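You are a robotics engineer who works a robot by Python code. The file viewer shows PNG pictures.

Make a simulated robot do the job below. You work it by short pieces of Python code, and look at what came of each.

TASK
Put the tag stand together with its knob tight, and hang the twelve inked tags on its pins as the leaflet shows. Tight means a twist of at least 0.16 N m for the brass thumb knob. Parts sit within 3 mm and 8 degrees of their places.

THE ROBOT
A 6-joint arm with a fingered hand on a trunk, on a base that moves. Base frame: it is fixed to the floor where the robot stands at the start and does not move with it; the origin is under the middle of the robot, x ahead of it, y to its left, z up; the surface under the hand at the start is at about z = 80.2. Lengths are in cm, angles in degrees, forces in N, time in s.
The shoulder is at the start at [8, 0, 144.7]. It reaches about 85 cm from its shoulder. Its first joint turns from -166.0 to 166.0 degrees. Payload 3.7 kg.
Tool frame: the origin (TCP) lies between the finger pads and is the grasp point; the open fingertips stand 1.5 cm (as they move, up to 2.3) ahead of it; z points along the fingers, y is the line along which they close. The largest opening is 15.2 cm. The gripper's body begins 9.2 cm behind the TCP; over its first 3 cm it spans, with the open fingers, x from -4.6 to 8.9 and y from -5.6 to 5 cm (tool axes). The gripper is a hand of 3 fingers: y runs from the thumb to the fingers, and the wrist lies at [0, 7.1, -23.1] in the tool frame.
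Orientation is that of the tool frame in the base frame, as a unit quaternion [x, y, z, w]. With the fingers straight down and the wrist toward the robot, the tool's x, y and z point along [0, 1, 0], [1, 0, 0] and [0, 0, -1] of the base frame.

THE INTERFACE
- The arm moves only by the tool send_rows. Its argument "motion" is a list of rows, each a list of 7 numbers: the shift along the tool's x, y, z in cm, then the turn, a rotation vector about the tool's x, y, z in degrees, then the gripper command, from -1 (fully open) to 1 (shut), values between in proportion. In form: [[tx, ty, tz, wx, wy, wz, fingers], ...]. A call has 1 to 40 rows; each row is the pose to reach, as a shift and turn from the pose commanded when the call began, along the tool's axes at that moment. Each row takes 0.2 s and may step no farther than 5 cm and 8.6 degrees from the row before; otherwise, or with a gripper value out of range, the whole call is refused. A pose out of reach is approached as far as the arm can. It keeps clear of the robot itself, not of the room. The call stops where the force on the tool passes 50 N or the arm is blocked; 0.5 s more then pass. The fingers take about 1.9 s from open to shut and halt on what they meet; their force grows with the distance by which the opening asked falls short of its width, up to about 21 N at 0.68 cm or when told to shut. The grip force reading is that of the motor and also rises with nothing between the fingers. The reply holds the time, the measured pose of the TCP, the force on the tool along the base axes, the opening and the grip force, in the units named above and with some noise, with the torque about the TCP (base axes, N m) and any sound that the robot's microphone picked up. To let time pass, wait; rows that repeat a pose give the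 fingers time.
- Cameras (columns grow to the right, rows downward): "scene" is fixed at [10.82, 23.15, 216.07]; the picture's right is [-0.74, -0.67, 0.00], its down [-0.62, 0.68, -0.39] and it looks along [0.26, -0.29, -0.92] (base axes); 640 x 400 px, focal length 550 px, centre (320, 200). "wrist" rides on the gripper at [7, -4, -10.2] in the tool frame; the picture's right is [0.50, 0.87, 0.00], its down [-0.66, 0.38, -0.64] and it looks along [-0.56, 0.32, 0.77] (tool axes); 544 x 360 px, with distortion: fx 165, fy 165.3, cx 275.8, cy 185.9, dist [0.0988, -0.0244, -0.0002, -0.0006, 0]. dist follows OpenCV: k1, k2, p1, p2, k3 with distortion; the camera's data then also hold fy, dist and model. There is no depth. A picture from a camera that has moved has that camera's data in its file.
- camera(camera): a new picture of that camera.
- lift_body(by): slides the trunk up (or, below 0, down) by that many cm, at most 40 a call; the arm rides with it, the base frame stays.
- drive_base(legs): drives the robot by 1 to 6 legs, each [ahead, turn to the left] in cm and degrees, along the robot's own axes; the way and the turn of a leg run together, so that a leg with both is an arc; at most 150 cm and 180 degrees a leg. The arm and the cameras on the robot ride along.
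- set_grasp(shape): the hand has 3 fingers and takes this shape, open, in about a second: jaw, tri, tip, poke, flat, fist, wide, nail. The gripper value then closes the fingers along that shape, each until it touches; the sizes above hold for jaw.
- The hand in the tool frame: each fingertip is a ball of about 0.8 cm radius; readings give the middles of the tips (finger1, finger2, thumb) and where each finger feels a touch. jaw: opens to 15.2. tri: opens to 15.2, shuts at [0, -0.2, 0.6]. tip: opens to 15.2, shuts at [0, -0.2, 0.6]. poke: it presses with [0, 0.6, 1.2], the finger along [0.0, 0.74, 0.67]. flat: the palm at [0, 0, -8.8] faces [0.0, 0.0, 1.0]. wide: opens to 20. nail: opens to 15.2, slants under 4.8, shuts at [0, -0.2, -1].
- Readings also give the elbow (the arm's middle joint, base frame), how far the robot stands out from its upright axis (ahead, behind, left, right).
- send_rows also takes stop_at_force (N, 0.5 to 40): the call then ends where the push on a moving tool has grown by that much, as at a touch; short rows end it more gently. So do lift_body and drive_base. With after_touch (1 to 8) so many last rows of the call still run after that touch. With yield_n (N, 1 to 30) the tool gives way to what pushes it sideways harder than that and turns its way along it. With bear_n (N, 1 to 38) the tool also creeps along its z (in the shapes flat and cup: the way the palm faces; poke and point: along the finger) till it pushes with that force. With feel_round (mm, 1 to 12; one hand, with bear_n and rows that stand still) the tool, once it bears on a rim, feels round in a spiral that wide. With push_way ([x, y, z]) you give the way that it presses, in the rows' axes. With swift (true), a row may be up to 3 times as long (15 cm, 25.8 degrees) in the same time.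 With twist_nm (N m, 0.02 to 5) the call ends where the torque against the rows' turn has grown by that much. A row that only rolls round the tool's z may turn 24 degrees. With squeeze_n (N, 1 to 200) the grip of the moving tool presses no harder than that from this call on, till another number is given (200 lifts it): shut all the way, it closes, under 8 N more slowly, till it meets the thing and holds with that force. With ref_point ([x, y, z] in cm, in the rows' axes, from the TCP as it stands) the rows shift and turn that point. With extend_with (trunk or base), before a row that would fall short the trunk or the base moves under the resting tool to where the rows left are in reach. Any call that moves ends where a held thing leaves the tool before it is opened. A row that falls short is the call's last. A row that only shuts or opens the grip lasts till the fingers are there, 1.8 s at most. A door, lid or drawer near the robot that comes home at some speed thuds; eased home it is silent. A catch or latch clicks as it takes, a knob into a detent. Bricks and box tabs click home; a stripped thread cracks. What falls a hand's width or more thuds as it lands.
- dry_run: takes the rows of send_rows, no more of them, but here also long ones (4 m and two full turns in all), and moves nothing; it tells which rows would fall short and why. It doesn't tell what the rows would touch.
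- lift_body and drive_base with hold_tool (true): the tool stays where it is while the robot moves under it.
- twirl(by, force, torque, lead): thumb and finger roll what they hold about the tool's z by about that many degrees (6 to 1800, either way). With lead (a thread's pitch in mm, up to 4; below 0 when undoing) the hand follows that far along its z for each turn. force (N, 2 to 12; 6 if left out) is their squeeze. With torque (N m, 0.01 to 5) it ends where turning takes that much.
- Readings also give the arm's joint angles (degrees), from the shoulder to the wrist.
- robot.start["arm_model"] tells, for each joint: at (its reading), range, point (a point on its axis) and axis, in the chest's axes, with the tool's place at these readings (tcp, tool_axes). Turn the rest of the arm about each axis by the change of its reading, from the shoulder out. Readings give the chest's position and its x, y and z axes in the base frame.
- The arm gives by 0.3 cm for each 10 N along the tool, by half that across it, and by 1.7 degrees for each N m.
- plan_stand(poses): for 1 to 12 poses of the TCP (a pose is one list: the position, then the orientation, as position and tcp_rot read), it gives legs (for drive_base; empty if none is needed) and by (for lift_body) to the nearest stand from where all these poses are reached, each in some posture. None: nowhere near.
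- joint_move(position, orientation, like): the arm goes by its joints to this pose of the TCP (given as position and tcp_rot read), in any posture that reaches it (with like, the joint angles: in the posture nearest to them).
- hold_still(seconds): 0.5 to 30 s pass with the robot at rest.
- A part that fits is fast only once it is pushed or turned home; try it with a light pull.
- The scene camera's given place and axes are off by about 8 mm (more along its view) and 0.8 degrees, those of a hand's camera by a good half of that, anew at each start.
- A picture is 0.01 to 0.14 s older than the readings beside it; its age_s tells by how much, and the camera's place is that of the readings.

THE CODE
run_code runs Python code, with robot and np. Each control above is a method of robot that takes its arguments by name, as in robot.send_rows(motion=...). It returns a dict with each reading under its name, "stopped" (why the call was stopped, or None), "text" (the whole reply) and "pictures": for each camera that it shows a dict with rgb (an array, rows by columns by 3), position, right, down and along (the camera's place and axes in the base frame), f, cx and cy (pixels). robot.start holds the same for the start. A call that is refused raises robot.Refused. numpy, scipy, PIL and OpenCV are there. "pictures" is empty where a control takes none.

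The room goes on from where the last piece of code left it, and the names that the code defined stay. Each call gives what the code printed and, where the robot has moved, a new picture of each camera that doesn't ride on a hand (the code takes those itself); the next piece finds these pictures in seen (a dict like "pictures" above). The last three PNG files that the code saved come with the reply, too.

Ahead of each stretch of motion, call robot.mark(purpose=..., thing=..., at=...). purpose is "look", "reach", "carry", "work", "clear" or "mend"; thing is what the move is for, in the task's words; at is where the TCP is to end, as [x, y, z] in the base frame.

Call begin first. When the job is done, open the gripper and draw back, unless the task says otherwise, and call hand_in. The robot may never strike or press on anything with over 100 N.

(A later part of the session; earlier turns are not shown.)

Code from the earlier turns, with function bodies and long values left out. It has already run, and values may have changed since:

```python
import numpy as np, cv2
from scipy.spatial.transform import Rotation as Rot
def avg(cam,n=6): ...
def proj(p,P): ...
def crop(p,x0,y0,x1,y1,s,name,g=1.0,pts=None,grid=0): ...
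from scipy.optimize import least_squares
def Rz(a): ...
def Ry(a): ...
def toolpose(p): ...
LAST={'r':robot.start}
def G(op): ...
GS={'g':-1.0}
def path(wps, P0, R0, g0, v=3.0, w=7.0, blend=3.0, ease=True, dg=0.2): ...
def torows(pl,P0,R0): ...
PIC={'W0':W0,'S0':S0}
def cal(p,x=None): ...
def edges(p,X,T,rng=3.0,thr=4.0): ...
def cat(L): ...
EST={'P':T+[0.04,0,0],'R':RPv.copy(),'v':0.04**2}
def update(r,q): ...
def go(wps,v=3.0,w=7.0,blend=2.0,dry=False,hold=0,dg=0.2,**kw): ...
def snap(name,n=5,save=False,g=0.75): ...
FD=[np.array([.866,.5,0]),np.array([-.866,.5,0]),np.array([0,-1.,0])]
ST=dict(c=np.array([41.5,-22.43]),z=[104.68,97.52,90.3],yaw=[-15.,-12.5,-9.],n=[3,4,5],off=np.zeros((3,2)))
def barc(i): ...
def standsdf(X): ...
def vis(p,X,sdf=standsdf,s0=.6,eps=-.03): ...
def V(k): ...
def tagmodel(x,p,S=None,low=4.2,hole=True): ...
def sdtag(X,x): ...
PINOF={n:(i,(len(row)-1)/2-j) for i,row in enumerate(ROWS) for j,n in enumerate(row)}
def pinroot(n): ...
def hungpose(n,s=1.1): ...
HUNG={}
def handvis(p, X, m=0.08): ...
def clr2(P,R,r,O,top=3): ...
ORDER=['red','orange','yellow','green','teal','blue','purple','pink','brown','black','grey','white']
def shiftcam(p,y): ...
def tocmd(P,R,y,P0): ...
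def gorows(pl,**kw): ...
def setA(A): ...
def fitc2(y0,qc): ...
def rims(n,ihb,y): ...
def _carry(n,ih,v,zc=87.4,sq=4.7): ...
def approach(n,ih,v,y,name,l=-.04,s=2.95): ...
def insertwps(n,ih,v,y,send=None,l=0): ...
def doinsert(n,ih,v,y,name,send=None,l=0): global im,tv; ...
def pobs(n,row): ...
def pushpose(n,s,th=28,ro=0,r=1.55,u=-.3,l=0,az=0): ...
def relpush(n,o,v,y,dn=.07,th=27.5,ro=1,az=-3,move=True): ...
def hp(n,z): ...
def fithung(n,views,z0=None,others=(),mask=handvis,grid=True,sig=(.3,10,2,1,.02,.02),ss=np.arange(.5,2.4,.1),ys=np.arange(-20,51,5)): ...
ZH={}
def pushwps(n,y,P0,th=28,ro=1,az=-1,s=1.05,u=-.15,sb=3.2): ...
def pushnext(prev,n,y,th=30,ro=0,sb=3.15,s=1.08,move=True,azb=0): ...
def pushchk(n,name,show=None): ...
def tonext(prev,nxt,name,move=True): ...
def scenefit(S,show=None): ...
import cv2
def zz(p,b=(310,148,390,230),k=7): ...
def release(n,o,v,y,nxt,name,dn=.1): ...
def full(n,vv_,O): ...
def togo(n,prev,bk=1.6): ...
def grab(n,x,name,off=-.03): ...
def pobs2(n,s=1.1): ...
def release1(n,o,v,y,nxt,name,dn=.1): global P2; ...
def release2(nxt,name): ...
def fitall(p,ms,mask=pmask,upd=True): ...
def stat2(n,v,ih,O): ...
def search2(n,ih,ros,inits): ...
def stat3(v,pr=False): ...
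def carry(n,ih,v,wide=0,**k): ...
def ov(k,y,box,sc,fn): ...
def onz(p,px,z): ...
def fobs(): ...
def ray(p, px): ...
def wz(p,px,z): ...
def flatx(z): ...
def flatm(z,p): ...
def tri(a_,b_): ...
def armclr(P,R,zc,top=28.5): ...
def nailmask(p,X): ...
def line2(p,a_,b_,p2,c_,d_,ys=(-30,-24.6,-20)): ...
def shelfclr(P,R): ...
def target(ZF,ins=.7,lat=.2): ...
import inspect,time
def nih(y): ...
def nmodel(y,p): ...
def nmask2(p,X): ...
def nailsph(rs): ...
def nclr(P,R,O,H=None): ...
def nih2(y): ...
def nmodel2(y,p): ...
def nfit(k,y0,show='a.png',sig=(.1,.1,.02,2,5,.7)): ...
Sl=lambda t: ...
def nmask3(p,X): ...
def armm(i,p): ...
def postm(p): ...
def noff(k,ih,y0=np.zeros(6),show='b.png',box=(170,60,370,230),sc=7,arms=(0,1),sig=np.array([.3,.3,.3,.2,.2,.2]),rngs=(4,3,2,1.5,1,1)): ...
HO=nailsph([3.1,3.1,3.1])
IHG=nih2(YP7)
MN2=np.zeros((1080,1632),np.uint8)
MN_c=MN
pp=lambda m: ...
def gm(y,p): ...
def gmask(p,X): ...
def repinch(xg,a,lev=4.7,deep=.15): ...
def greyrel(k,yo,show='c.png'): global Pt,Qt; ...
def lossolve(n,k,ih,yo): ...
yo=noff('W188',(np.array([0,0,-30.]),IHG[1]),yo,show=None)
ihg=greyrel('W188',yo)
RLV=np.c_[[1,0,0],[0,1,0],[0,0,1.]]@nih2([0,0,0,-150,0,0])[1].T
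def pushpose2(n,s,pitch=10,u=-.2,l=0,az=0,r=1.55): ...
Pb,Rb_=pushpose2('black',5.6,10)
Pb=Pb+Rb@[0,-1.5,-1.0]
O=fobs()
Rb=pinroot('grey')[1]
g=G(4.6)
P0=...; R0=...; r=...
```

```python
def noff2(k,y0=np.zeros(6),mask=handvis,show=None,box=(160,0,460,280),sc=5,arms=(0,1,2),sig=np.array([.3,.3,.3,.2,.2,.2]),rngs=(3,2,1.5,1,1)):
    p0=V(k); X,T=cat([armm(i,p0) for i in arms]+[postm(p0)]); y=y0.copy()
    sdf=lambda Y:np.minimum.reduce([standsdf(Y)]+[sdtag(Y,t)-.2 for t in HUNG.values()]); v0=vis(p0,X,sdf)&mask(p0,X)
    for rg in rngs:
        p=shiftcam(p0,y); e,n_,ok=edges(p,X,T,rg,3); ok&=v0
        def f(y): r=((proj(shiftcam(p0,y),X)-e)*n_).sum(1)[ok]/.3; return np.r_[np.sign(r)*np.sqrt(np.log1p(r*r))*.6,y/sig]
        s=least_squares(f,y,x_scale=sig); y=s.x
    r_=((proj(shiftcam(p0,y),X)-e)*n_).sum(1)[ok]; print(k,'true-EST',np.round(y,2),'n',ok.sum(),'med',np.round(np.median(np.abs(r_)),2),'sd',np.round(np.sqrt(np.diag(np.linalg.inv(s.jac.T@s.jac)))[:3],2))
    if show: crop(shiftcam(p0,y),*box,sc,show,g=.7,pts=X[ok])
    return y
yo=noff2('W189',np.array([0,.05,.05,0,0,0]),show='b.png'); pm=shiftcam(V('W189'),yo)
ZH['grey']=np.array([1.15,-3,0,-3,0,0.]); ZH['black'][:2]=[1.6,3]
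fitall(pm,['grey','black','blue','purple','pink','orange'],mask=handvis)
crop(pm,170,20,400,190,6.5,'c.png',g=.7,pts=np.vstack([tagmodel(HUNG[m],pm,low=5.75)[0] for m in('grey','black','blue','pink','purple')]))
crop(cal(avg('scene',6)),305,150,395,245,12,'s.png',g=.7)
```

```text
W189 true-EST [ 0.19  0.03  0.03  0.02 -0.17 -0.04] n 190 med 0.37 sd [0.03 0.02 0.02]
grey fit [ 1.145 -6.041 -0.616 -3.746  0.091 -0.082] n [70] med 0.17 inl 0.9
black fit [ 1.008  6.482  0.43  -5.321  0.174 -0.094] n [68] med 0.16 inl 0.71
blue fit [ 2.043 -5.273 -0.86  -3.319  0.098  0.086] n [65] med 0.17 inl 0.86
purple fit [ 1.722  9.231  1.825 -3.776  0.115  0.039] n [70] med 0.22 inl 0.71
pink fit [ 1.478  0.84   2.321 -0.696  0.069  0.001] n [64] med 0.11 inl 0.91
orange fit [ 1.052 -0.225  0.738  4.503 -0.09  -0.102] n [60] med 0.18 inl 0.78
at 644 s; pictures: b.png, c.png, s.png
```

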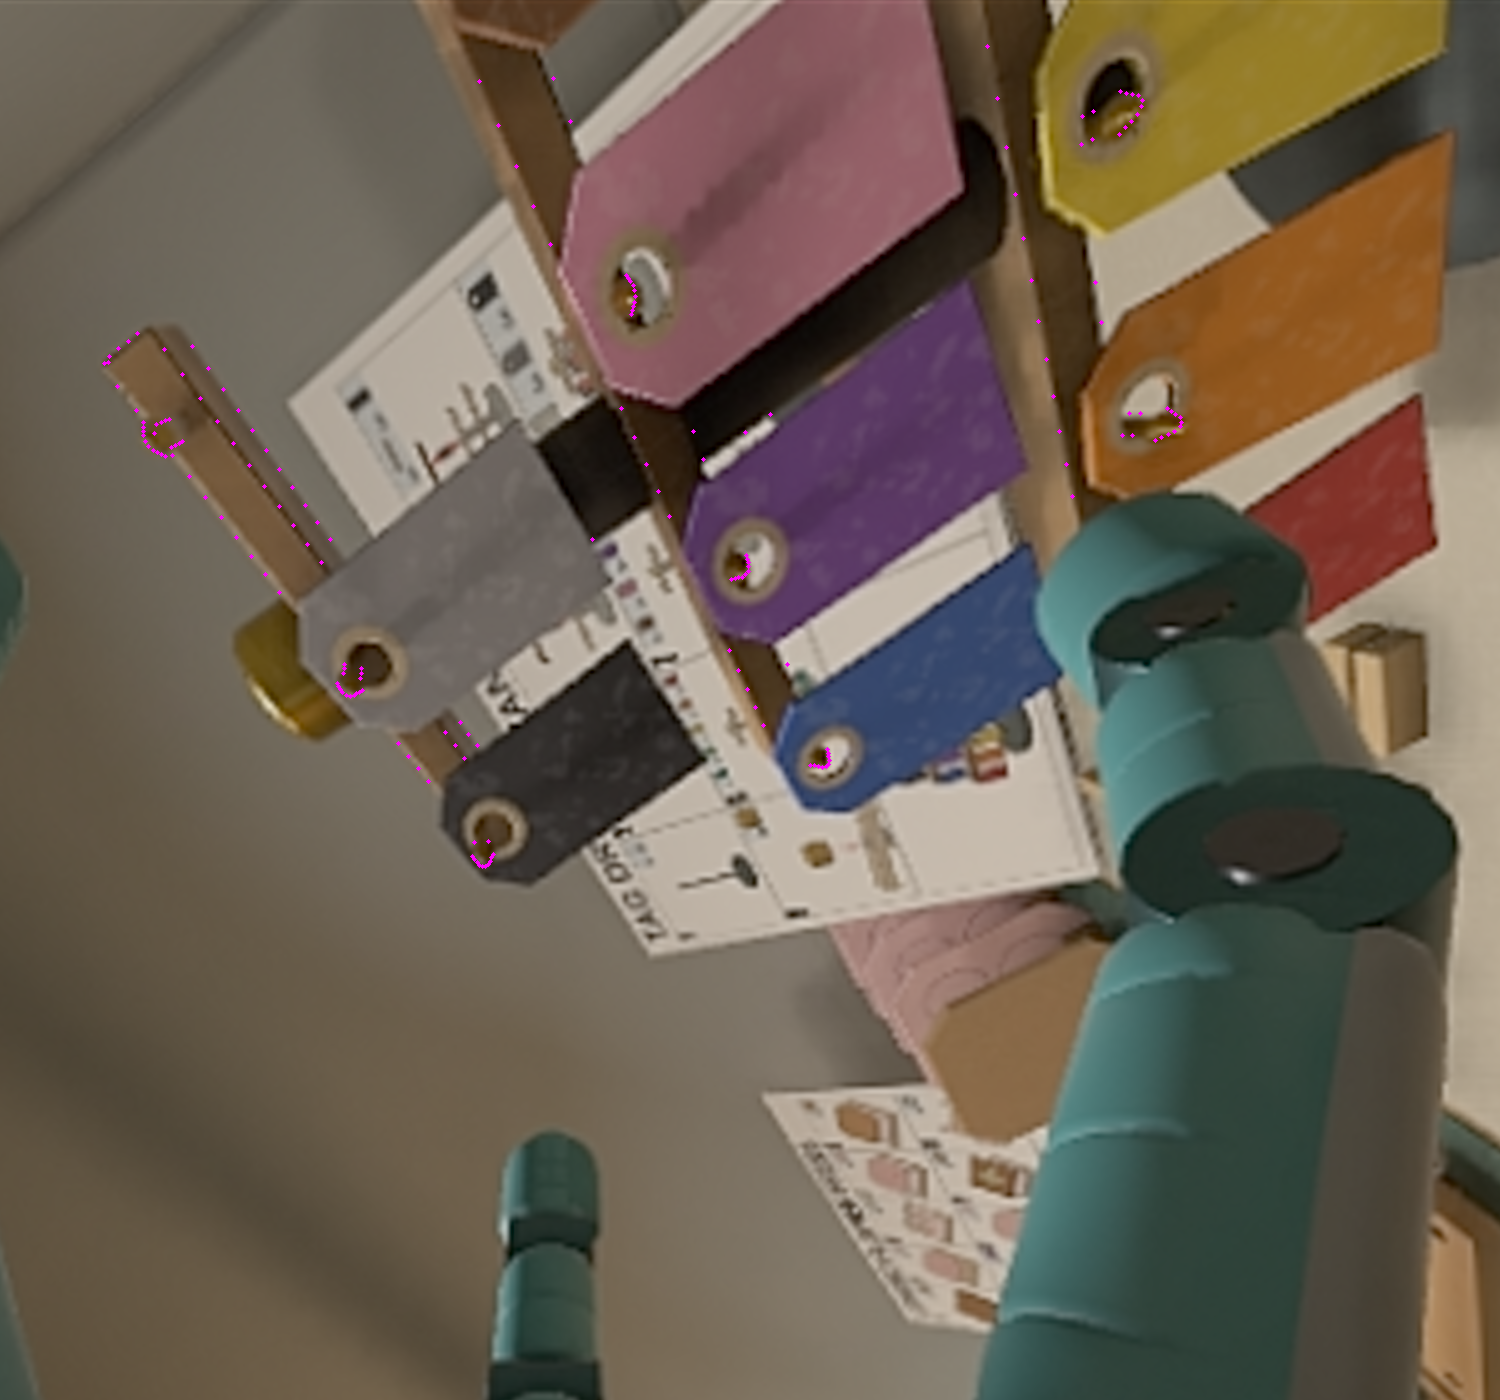

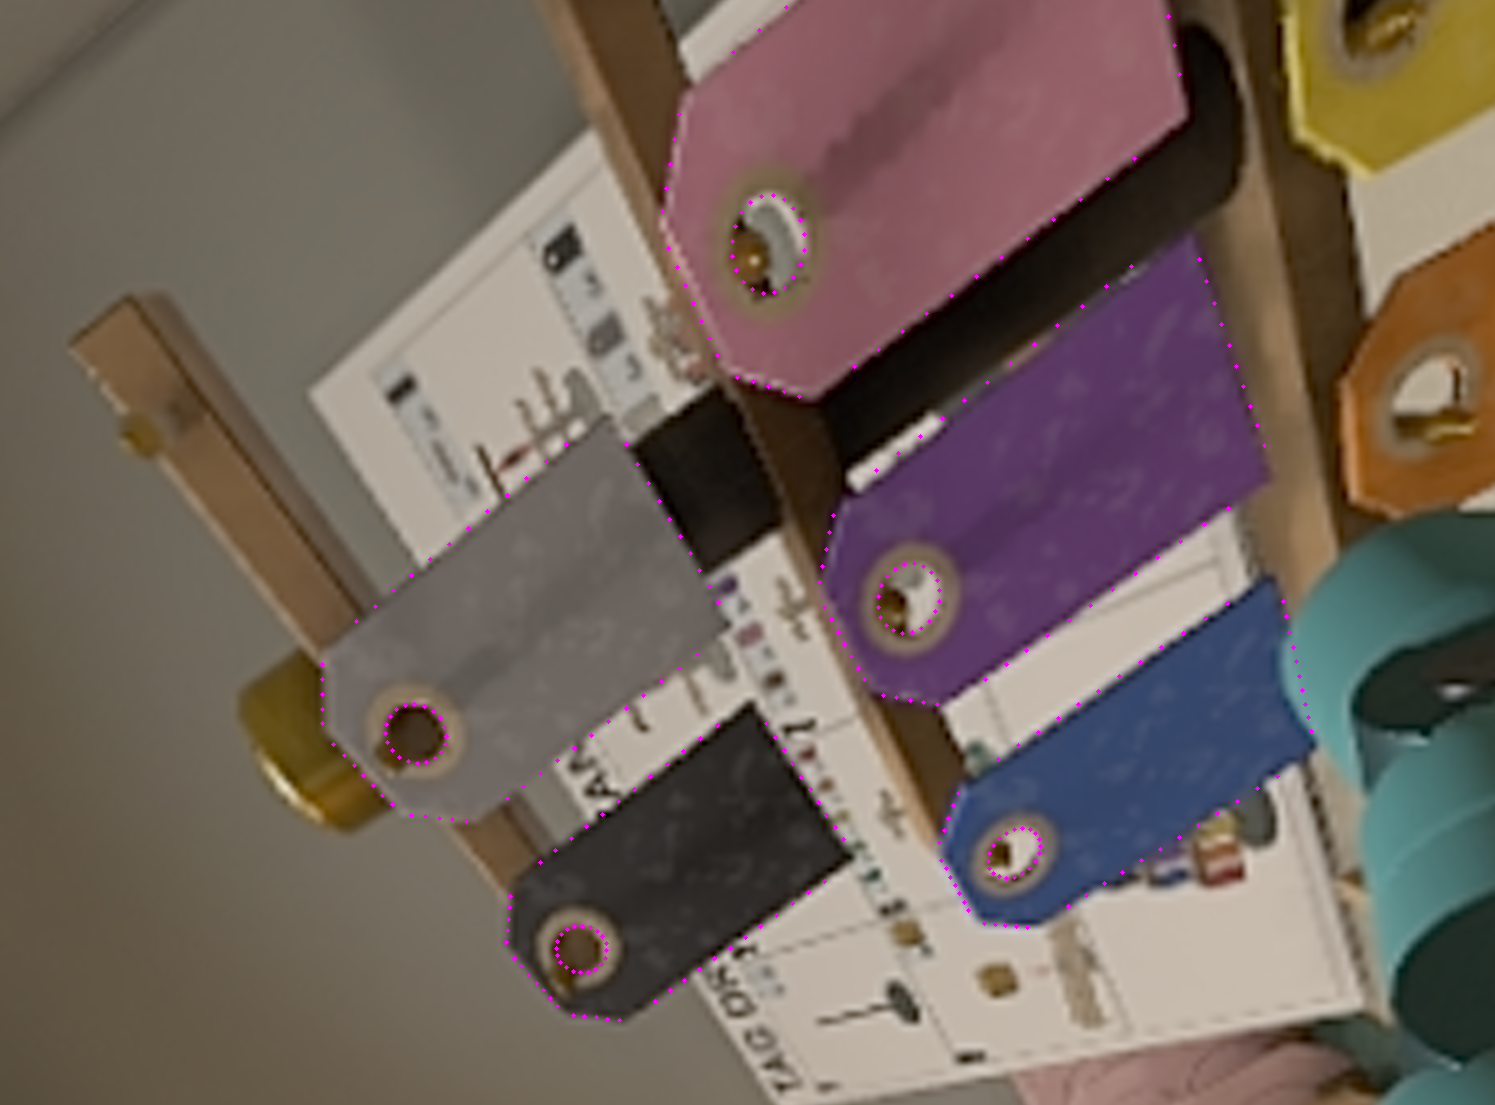

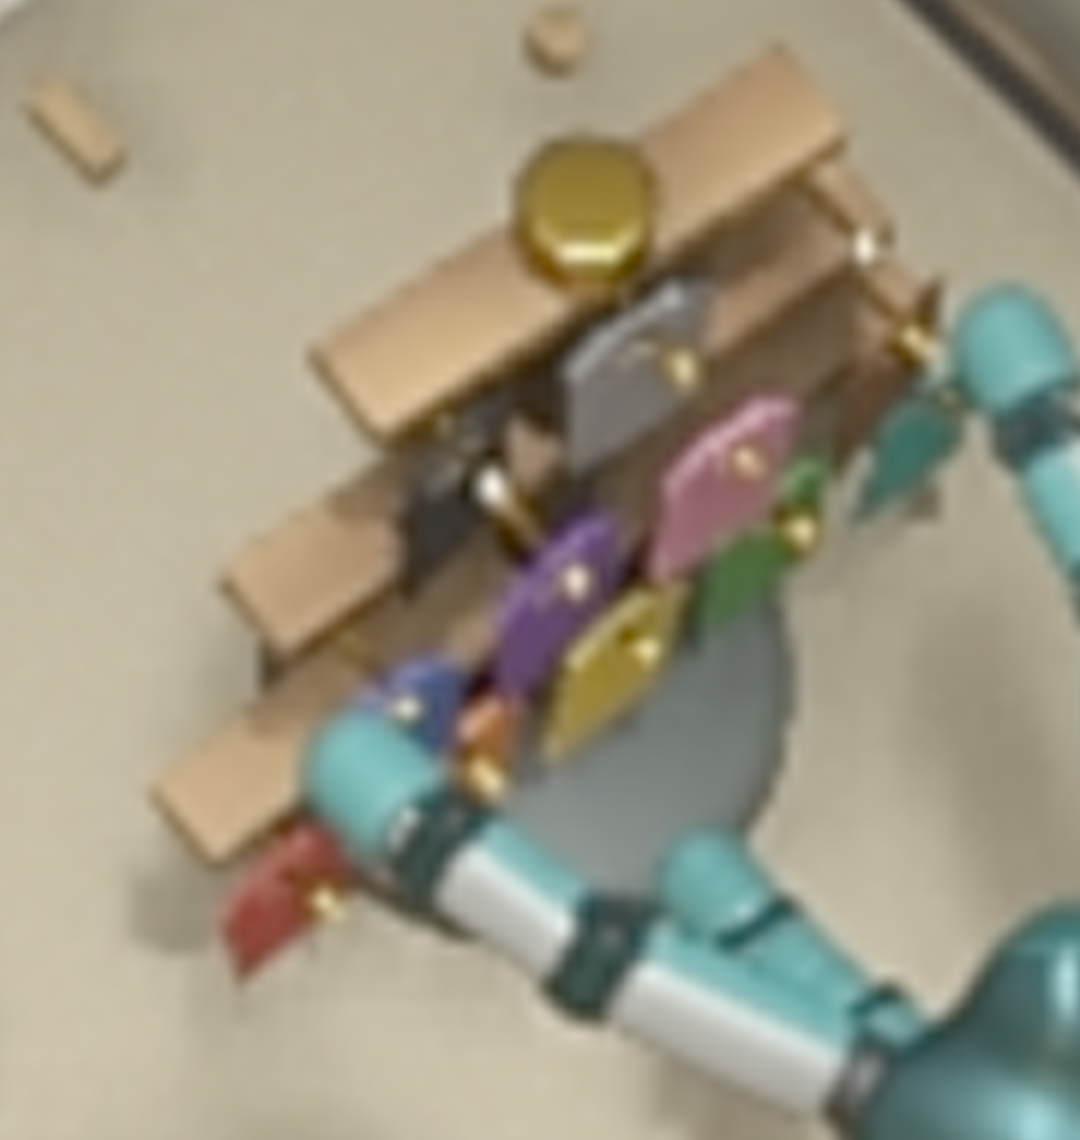

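```python
def mk_mask(M):
    def f(p,X):
        q=(proj(p,X)*3); ok=(q[:,0]>0)&(q[:,0]<1631)&(q[:,1]>0)&(q[:,1]<1079); i=np.clip(q.astype(int),0,[1631,1079]); return ok&(M[i[:,1],i[:,0]]==0)
    return f
MC=MN_c.copy(); cv2.fillPoly(MC,[np.array([(610,550),(780,495),(810,600),(700,635),(610,595)],np.int32)],1)
VS={'W180':mk_mask(MC),'W181':mk_mask(MC),'W183':mk_mask(MC),'W185':mk_mask(MN2),'W186':mk_mask(MN2),'W189':handvis}
def armm2(A,i,p):
    s0=(ST['yaw'][i],ST['z'][i],ST['off'][i].copy()); ST['yaw'][i]=A[i,3]; ST['z'][i]=A[i,2]; ST['off'][i]=A[i,:2]-ST['c']
    try: return armm(i,p)
    finally: ST['yaw'][i],ST['z'][i]=s0[:2]; ST['off'][i]=s0[2]
def bundle3(VS,hungs=None,it=(2.5,2,1.5,1,1)):
    A0=np.array([[*barc(i),ST['yaw'][i]] for i in range(3)]); K=list(VS); x=np.zeros(12+6*len(K)); sig=np.r_[np.tile([.05,.05,.05,3],3),np.tile([.12,.12,.1,.15,.15,.15],len(K))]
    Ps={k:V(k) for k in K}; OK={}
    def mdl(x,k): A=A0+x[:12].reshape(3,4); return cat([armm2(A,i,Ps[k]) for i in range(3)]+[postm(Ps[k])])
    for k in K:
        H=(hungs or {}).get(k,HUNG); X,T=mdl(x,k); sdf=lambda Y:np.minimum.reduce([standsdf(Y)]+[sdtag(Y,t)-.22 for t in H.values()]); OK[k]=vis(Ps[k],X,sdf,s0=.15)&VS[k](Ps[k],X)
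    for rg in it:
        E={}
        for j,k in enumerate(K):
            X,T=mdl(x,k); e,n_,ok=edges(shiftcam(Ps[k],x[12+6*j:18+6*j]),X,T,rg,3); E[k]=(e,n_,ok&OK[k])
        def res(x): return [((proj(shiftcam(Ps[k],x[12+6*j:18+6*j]),mdl(x,k)[0])-E[k][0])*E[k][1]).sum(1)[E[k][2]] for j,k in enumerate(K)]
        def f(x): r=np.concatenate(res(x))/.3; return np.r_[np.sign(r)*np.sqrt(np.log1p(r*r))*.6,x/sig]
        s=least_squares(f,x,x_scale=sig,max_nfev=8); x=s.x
    A=A0+x[:12].reshape(3,4); print(np.round(A,2),'sd yaw',np.round(np.sqrt(np.diag(np.linalg.inv(s.jac.T@s.jac)))[3:12:4],2))
    for j,(k,r) in enumerate(zip(K,res(x))): print(k,np.round(x[12+6*j:18+6*j],2),len(r),np.round(np.median(np.abs(r)),2))
    return A,{k:x[12+6*j:18+6*j] for j,k in enumerate(K)}
H0=dict(HUNG); H0['black']=hungpose('black',1.7); H1=dict(H0); H1.pop('grey'); H2=dict(H0); H2['grey']=hungpose('grey',.65)
t0=time.time(); A,YV=bundle3(VS,{'W180':H1,'W181':H1,'W183':H0,'W185':H2,'W186':H2}); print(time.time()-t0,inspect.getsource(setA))
```

```text
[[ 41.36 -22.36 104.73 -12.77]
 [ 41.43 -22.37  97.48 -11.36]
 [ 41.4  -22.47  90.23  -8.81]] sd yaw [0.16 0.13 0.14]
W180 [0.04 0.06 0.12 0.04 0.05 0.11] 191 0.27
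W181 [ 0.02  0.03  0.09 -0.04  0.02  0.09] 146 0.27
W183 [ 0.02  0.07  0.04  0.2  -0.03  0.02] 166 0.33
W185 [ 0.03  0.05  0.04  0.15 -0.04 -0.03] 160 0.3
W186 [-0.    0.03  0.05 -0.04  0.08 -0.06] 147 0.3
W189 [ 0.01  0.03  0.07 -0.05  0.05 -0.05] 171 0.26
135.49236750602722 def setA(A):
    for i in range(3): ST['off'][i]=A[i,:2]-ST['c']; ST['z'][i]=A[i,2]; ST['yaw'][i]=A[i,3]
at 644 s; pictures: none, as the robot has not moved
```

```python
setA(A)
for m in ZH: HUNG[m]=hp(m,ZH[m])
def push2(n,y,s=1.07,pitch=None,first=False,prev=None,move=True,az=0):
    pitch=(20 if PINOF[n][0]==2 else 10) if pitch is None else pitch
    P0,R0=EST['P'].copy(),EST['R'].copy(); f=lambda s:(*tocmd(*pushpose2(n,s,pitch,az=az),y,P0),G(1.55)); Rb=pinroot(n)[1]
    if first: wps=[f(4.2),f(2.3),f(s)]; vs=[1.5,.7,.3]
    else: wps=[(P0-Rb[:,0]*.35,R0,None),(P0-Rb[:,0]*2.15,R0,None),f(3.2),f(2.25),f(s)]; vs=[.35,.9,1.6,.7,.3]
    pl=path(wps,P0,R0,GS['g'],vs,7,1.2,True,.2); O=fobs(); O.pop(n); O.pop(prev,None)
    ms=[clr2(P+y[:3],R,.8+(1-g)*3.8 if g<G(1.6) else 1.55,O,1)[0] for P,R,g in pl]; m=min(ms); t=robot.dry_run(motion=torows(pl,P0,R0))['text']; print(n,len(pl),m)
    if m[0]<.05 or 'every row is in reach' not in t or not move: print('NOT MOVED',t,ms); return False
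    robot.mark(purpose='work',thing=n+' tag',at=[float(t) for t in pl[-1][0]]); gorows(pl); ZH[n]=np.array([s,0,0,ZH[n][3],ZH[n][4],0]); HUNG[n]=hp(n,ZH[n]); return True
def chk2(n,name,y,show='c.png',also=()):
    w=snap(name,5); y=noff2(name,y,sig=np.array([.12,.12,.1,.15,.15,.15]),rngs=(2,1.5,1,1)); p=shiftcam(V(name),y); a,Rb=pinroot(n); tp=np.array(LAST['r']['fingertips'])@EST['R'].T+EST['P']+y[:3]
    print(' tips s,l,u',np.round(((tp-a)@Rb)*[-1,1,1]-[.875,0,0],2).tolist())
    for m in also:
        print(m,end=' '); z0=ZH[m].copy(); z0[5]=0; ZH[m]=fithung(m,[p],z0=z0,others=[HUNG[k] for k in HUNG if k!=m],sig=(.3,10,3,5,.1,.03)); HUNG[m]=hp(m,ZH[m])
    if show: crop(p,190,90,380,270,7,show,g=.65,pts=np.vstack([tagmodel(HUNG[m],p,low=5.75)[0] for m in (n,*also)]+[[pinroot(m)[0]-pinroot(m)[1][:,0]*s for s in(1.95,2.5)] for m in ORDER]))
    return y
yo=np.array([.03,.04,.07,0,0,0])
if push2('grey',yo,s=1.12,first=True): yo=chk2('grey','W190',yo,also=('black',))
```

```text
grey 17 (0.31, 'pins/thumb')
stopped None | P [ 37.54 -21.59 103.32] inn [-0.16 -0.07 -0.02] [-0.01  0.01  0.13] F [-0.3, 0.2, 0.1] M [-0.01, 0.04, -0.02] op 1.7 gf 0.0 q [110, 33, 128, 20, -61, -126] chest [-3.69, 14.21, 107.05]
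   fingertips: [[1.06, 0.73, 0.52], [-1.04, 0.57, 0.45], [-0.03, -1.62, 0.47]]
W190 true-EST [-0.03  0.07  0.02 -0.13  0.01 -0.15] n 218 med 0.38 sd [0.02 0.01 0.01]
 tips s,l,u [[1.69, 0.07, -2.28], [1.43, 0.98, -0.39], [1.37, -1.42, -0.18]]
black fit [ 0.923 10.486  2.389 -5.834  0.214 -0.021] n [16] med 0.14 inl 0.81
at 648 s; pictures: scene, c.png
```

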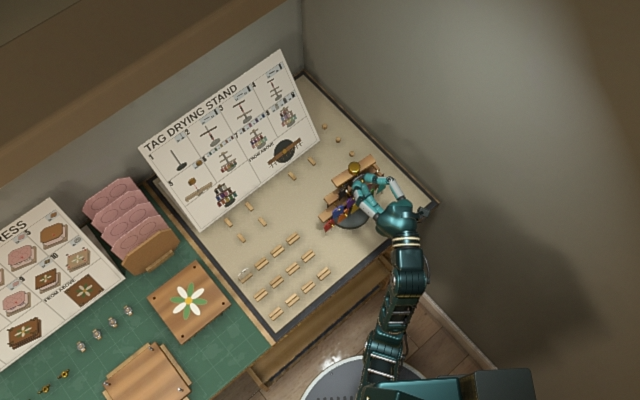

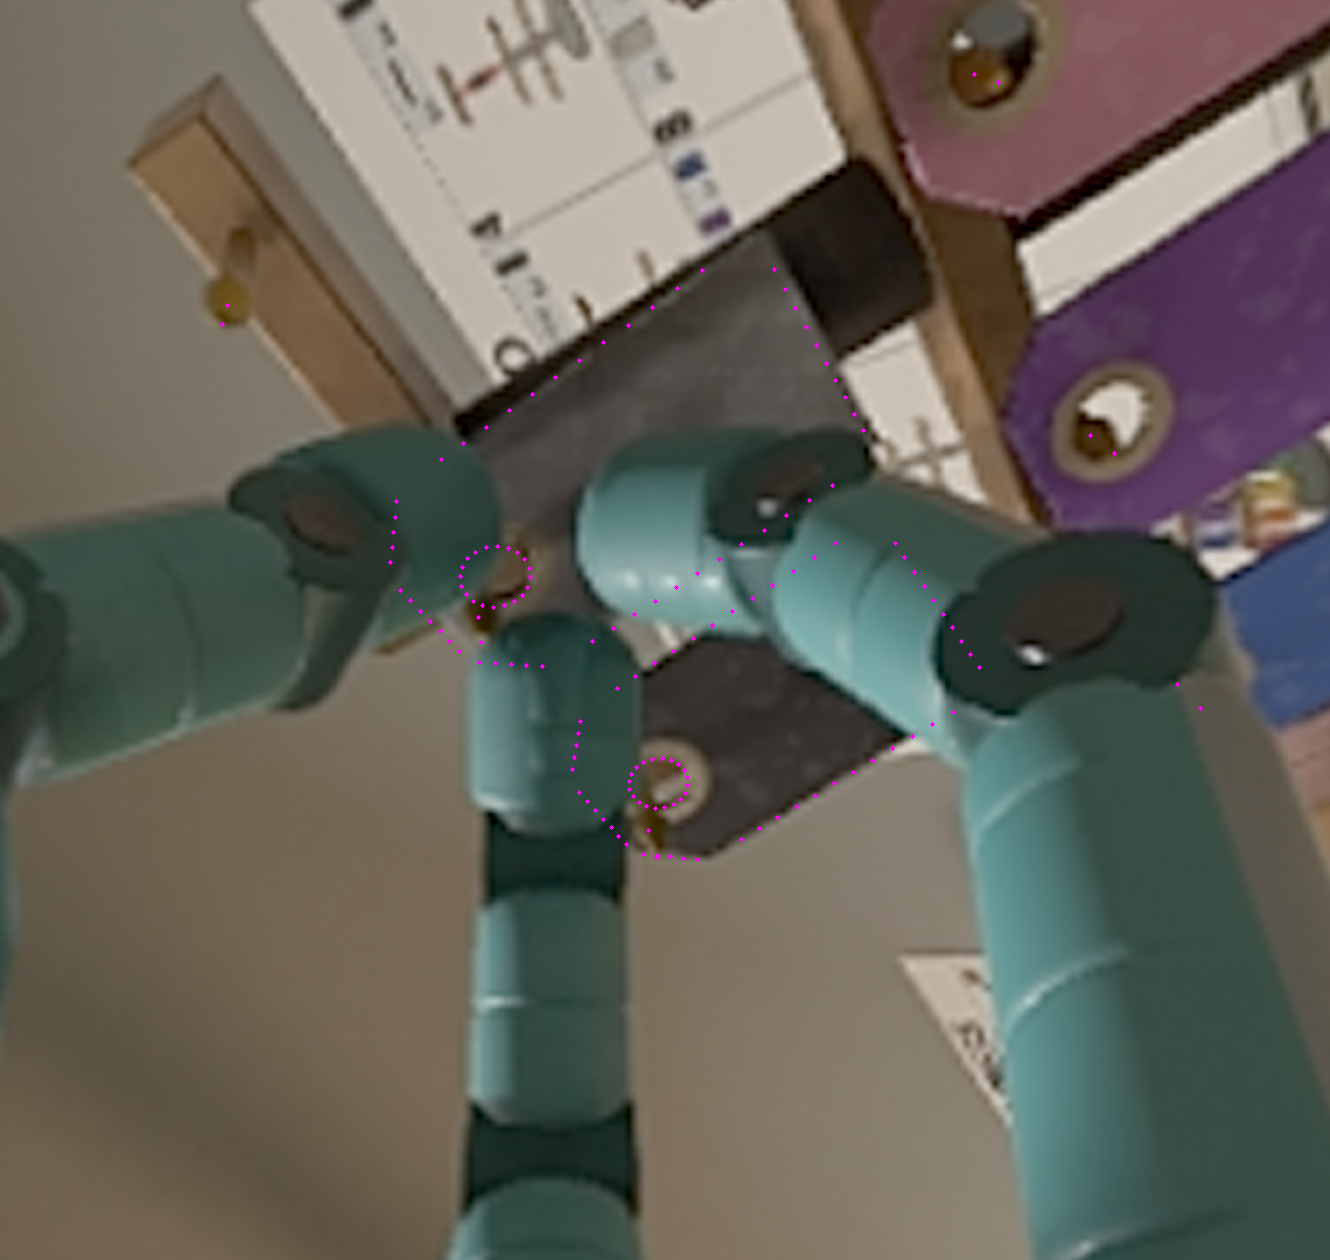

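```python
TIPS=np.array(LAST['r']['fingertips'])
def pushpose2(n,s,pitch=10,u=-.2,l=0,az=0,r=1.55):
    a,Rb=pinroot(n); R=Rb@Ry(pitch)@RLV; e=Rb.T@R@(TIPS[1]-TIPS[2]); R=Rb@Rz(az+np.degrees(np.arctan2(e[0],e[1])))@Rb.T@R
    mid=R@((TIPS[1]+TIPS[2])/2); return a+Rb@[-(s+.875),l,u]-mid,R
MT=np.zeros((1080,1632),np.uint8)
def to3(pts): return (np.array(pts)/7+[190,90])*3
for poly in([(0,520),(215,470),(300,430),(400,412),(480,440),(515,520),(490,600),(440,640),(320,720),(0,800)],[(455,680),(490,615),(560,600),(630,630),(655,700),(650,1260),(430,1260)],[(565,520),(590,440),(680,415),(840,415),(1040,520),(1200,520),(1330,800),(1330,1260),(1000,1260),(950,770),(770,650),(640,645),(580,590)]): cv2.fillPoly(MT,[to3(poly).astype(np.int32)],1)
MT[450:,:620]=1; MT[490:,1090:1300]=1; MT[780:,:1400]=1
tmask=mk_mask(MT)
yo=noff2('W190',yo,mask=tmask,sig=np.array([.12,.12,.1,.15,.15,.15]),rngs=(2,1.5,1,1),show='b.png'); pm=shiftcam(V('W190'),yo)
for m in('grey','black'):
    z0=ZH[m].copy(); z0[5]=0; z0[1]=0; print(m,end=' '); z=fithung(m,[pm],z0=z0,others=[HUNG[k] for k in HUNG if k!=m],sig=(.3,10,3,5,.1,.03),mask=tmask)
    print(m,'2 views',end=' '); ZH[m]=fithung(m,[pm,shiftcam(V('W189'),YV['W189'])],z0=z,others=[HUNG[k] for k in HUNG if k!=m],sig=(.3,10,3,5,.1,.1),mask=lambda p,X:tmask(p,X) if p['raw'] is PIC['W190'] else handvis(p,X)); HUNG[m]=hp(m,ZH[m])
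crop(pm,230,110,340,230,12,'c.png',g=.65,pts=np.vstack([tagmodel(HUNG[m],pm,low=5.75)[0] for m in('grey','black')]))
```

```text
W190 true-EST [-0.04  0.07  0.02 -0.13  0.   -0.14] n 215 med 0.38 sd [0.02 0.01 0.01]
grey fit [ 1.252 -4.222  0.713 -4.436 -0.024 -0.082] n [32] med 0.1 inl 0.94
grey 2 views fit [ 1.215 -1.039 -1.178 -3.534  0.038 -0.09 ] n [32, 71] med 0.26 inl 0.79
black fit [ 0.868 10.459  4.423 -7.156  0.26  -0.021] n [25] med 0.08 inl 0.84
black 2 views fit [ 1.049  8.157  0.966 -5.127  0.147 -0.096] n [27, 71] med 0.16 inl 0.81
at 648 s; pictures: b.png, c.png
```

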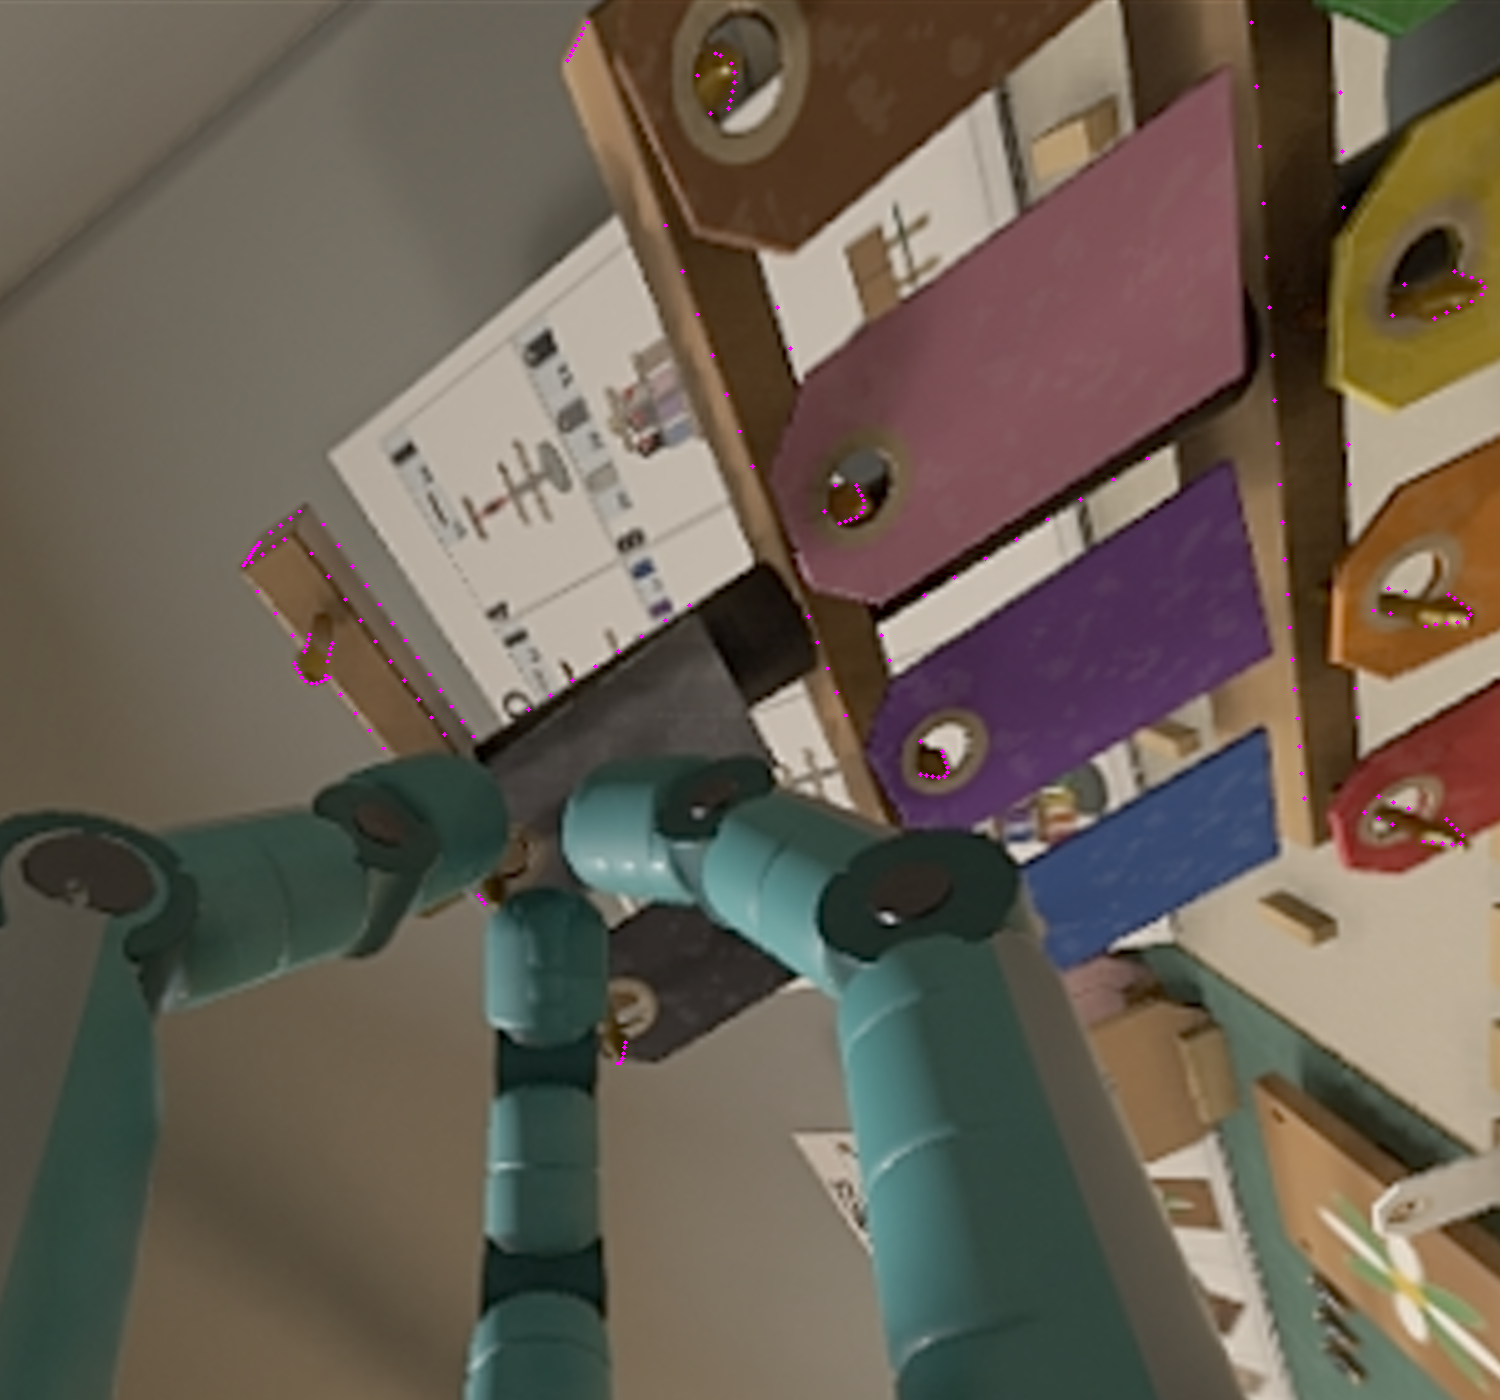

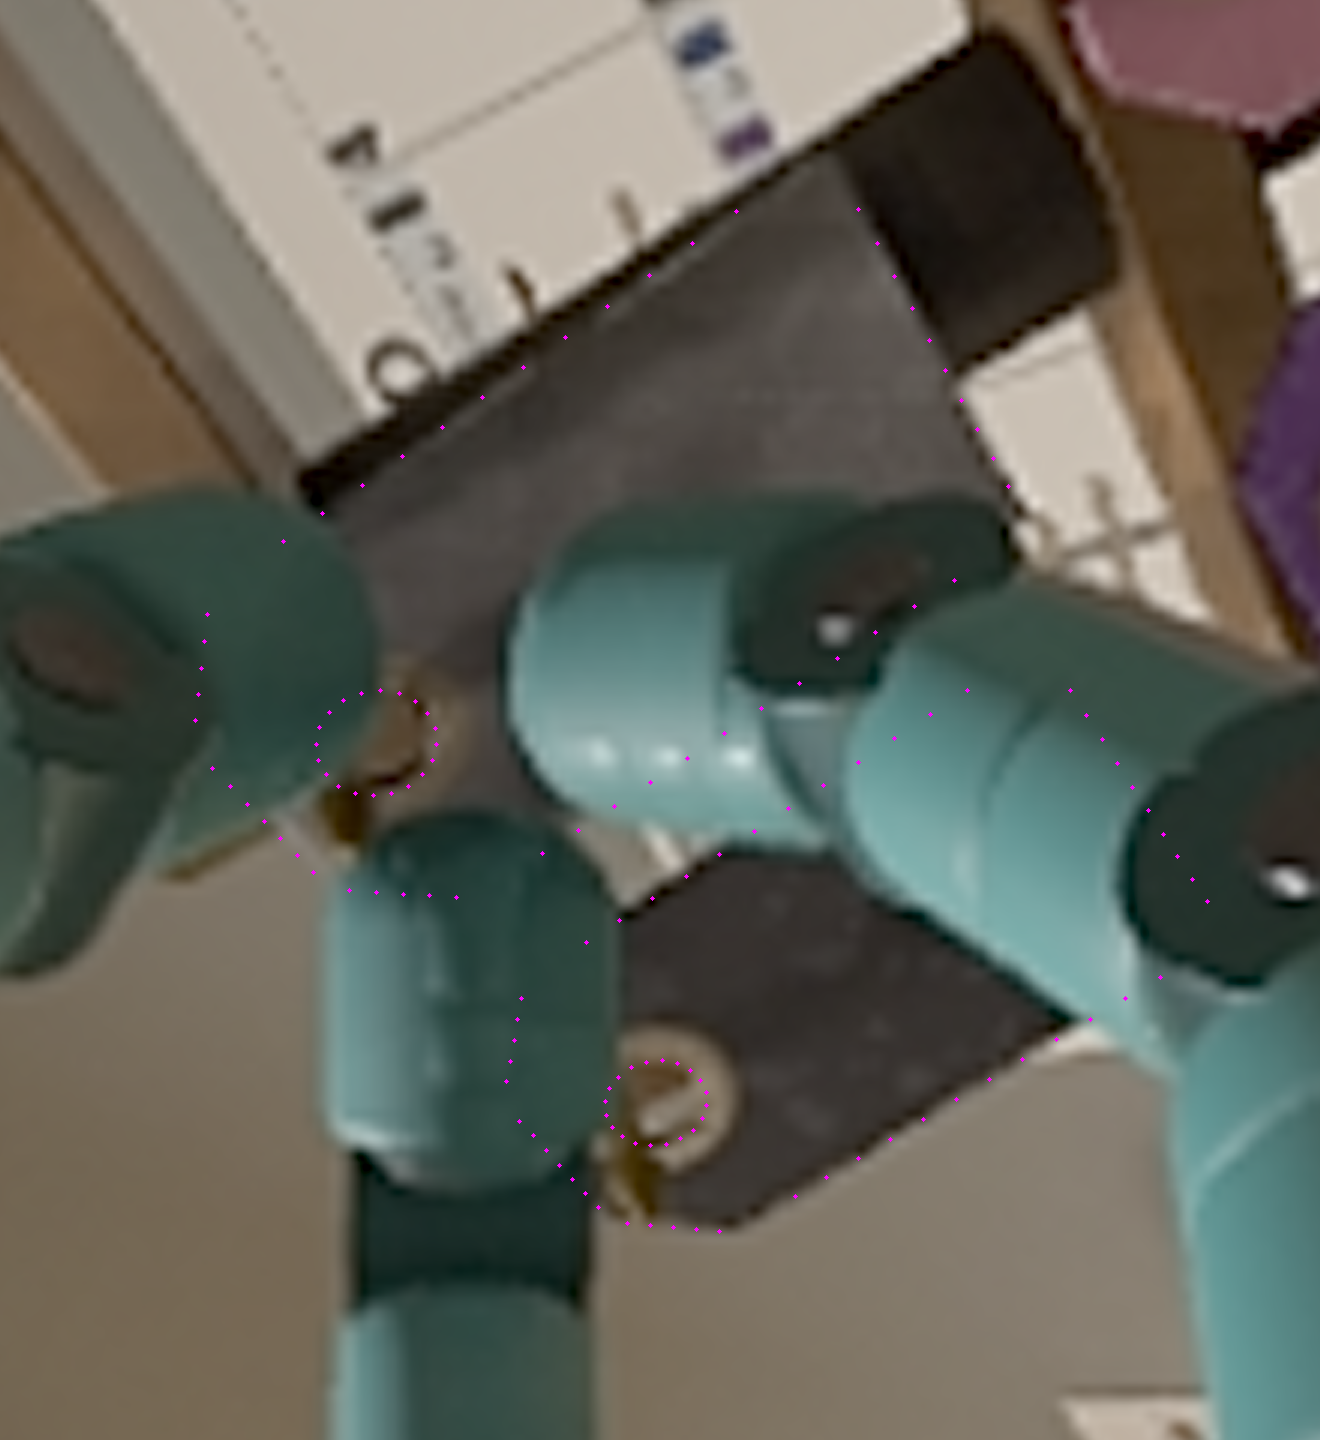

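```python
def chk2(n,name,y,show='c.png',also=()):
    w=snap(name,5); y=noff2(name,y,mask=tmask,sig=np.array([.12,.12,.1,.15,.15,.15]),rngs=(2,1.5,1,1)); p=shiftcam(V(name),y); a,Rb=pinroot(n); tp=np.array(LAST['r']['fingertips'])@EST['R'].T+EST['P']+y[:3]
    print(' tips s,l,u',np.round(((tp-a)@Rb)*[-1,1,1]-[.875,0,0],2).tolist())
    for m in (n,*also):
        print(m,end=' '); z0=ZH[m].copy(); z0[5]=-.04; z=fithung(m,[p],z0=z0,others=[HUNG[k] for k in HUNG if k!=m],sig=(.3,6,3,5,.1,.04),mask=tmask)
        if m!=n: ZH[m]=z; HUNG[m]=hp(m,z)
    if show: crop(p,190,90,380,270,7,show,g=.65,pts=np.vstack([tagmodel(HUNG[m],p,low=5.75)[0] for m in (n,*also)]+[[pinroot(m)[0]-pinroot(m)[1][:,0]*s for s in(1.95,2.5)] for m in ORDER]))
    return y
yo=np.array([-.02,.06,.03,0,0,-.05]); P0=EST['P'].copy()
r=go([(*tocmd(*pushpose2('grey',1.08),yo,P0),None)],v=.2,blend=0)
ZH['grey'][:3]=[1.1,0,0]; HUNG['grey']=hp('grey',ZH['grey']); yo=chk2('grey','W191',yo,show='b.png')
if push2('black',yo,s=1.0,prev='grey'): yo=chk2('black','W192',yo,also=('grey',))
```

```text
stopped None | P [ 37.87 -21.42 103.34] inn [-0.05  0.02 -0.13] [-0.02 -0.1  -0.04] F [0.5, -0.1, 0.5] M [0.0, -0.01, -0.03] op 1.56 gf 0.0 q [108, 33, 129, 17, -61, -125] chest [-3.69, 14.21, 107.05]
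   fingertips: [[1.45, 0.87, 0.51], [-1.36, 0.81, 0.61], [-0.05, -1.7, 0.54]]
W191 true-EST [ 0.04  0.06 -0.02 -0.2   0.01 -0.09] n 203 med 0.43 sd [0.02 0.01 0.01]
 tips s,l,u [[1.4, 0.24, -2.68], [0.84, 1.58, -0.27], [0.96, -1.24, -0.14]]
grey fit [ 0.91  -0.753  1.41  -6.03   0.091 -0.104] n [29] med 0.1 inl 0.86
black 13 (0.11, 'pins/thumb')
stopped None | P [ 38.84 -17.17 103.4 ] inn [-0.07 -0.01 -0.14] [-0.23 -0.11 -0.11] F [-0.1, 0.2, 0.3] M [-0.01, -0.01, -0.05] op 1.56 gf 0.0 q [103, 30, 136, 10, -66, -122] chest [-3.69, 14.21, 107.05]
   fingertips: [[1.45, 0.87, 0.51], [-1.36, 0.81, 0.61], [-0.05, -1.7, 0.54]]
W192 true-EST [ 0.09  0.07  0.01 -0.37  0.2  -0.06] n 170 med 0.34 sd [0.02 0.01 0.01]
 tips s,l,u [[1.35, 0.23, -2.59], [0.8, 1.57, -0.18], [0.91, -1.26, -0.06]]
black fit [ 0.903 -4.278  1.043 -6.839  0.106 -0.103] n [30] med 0.1 inl 1.0
grey fit [ 0.774 -6.39  -0.139 -6.006  0.205 -0.097] n [68] med 0.18 inl 0.82
at 652 s; pictures: scene, b.png, c.png
```

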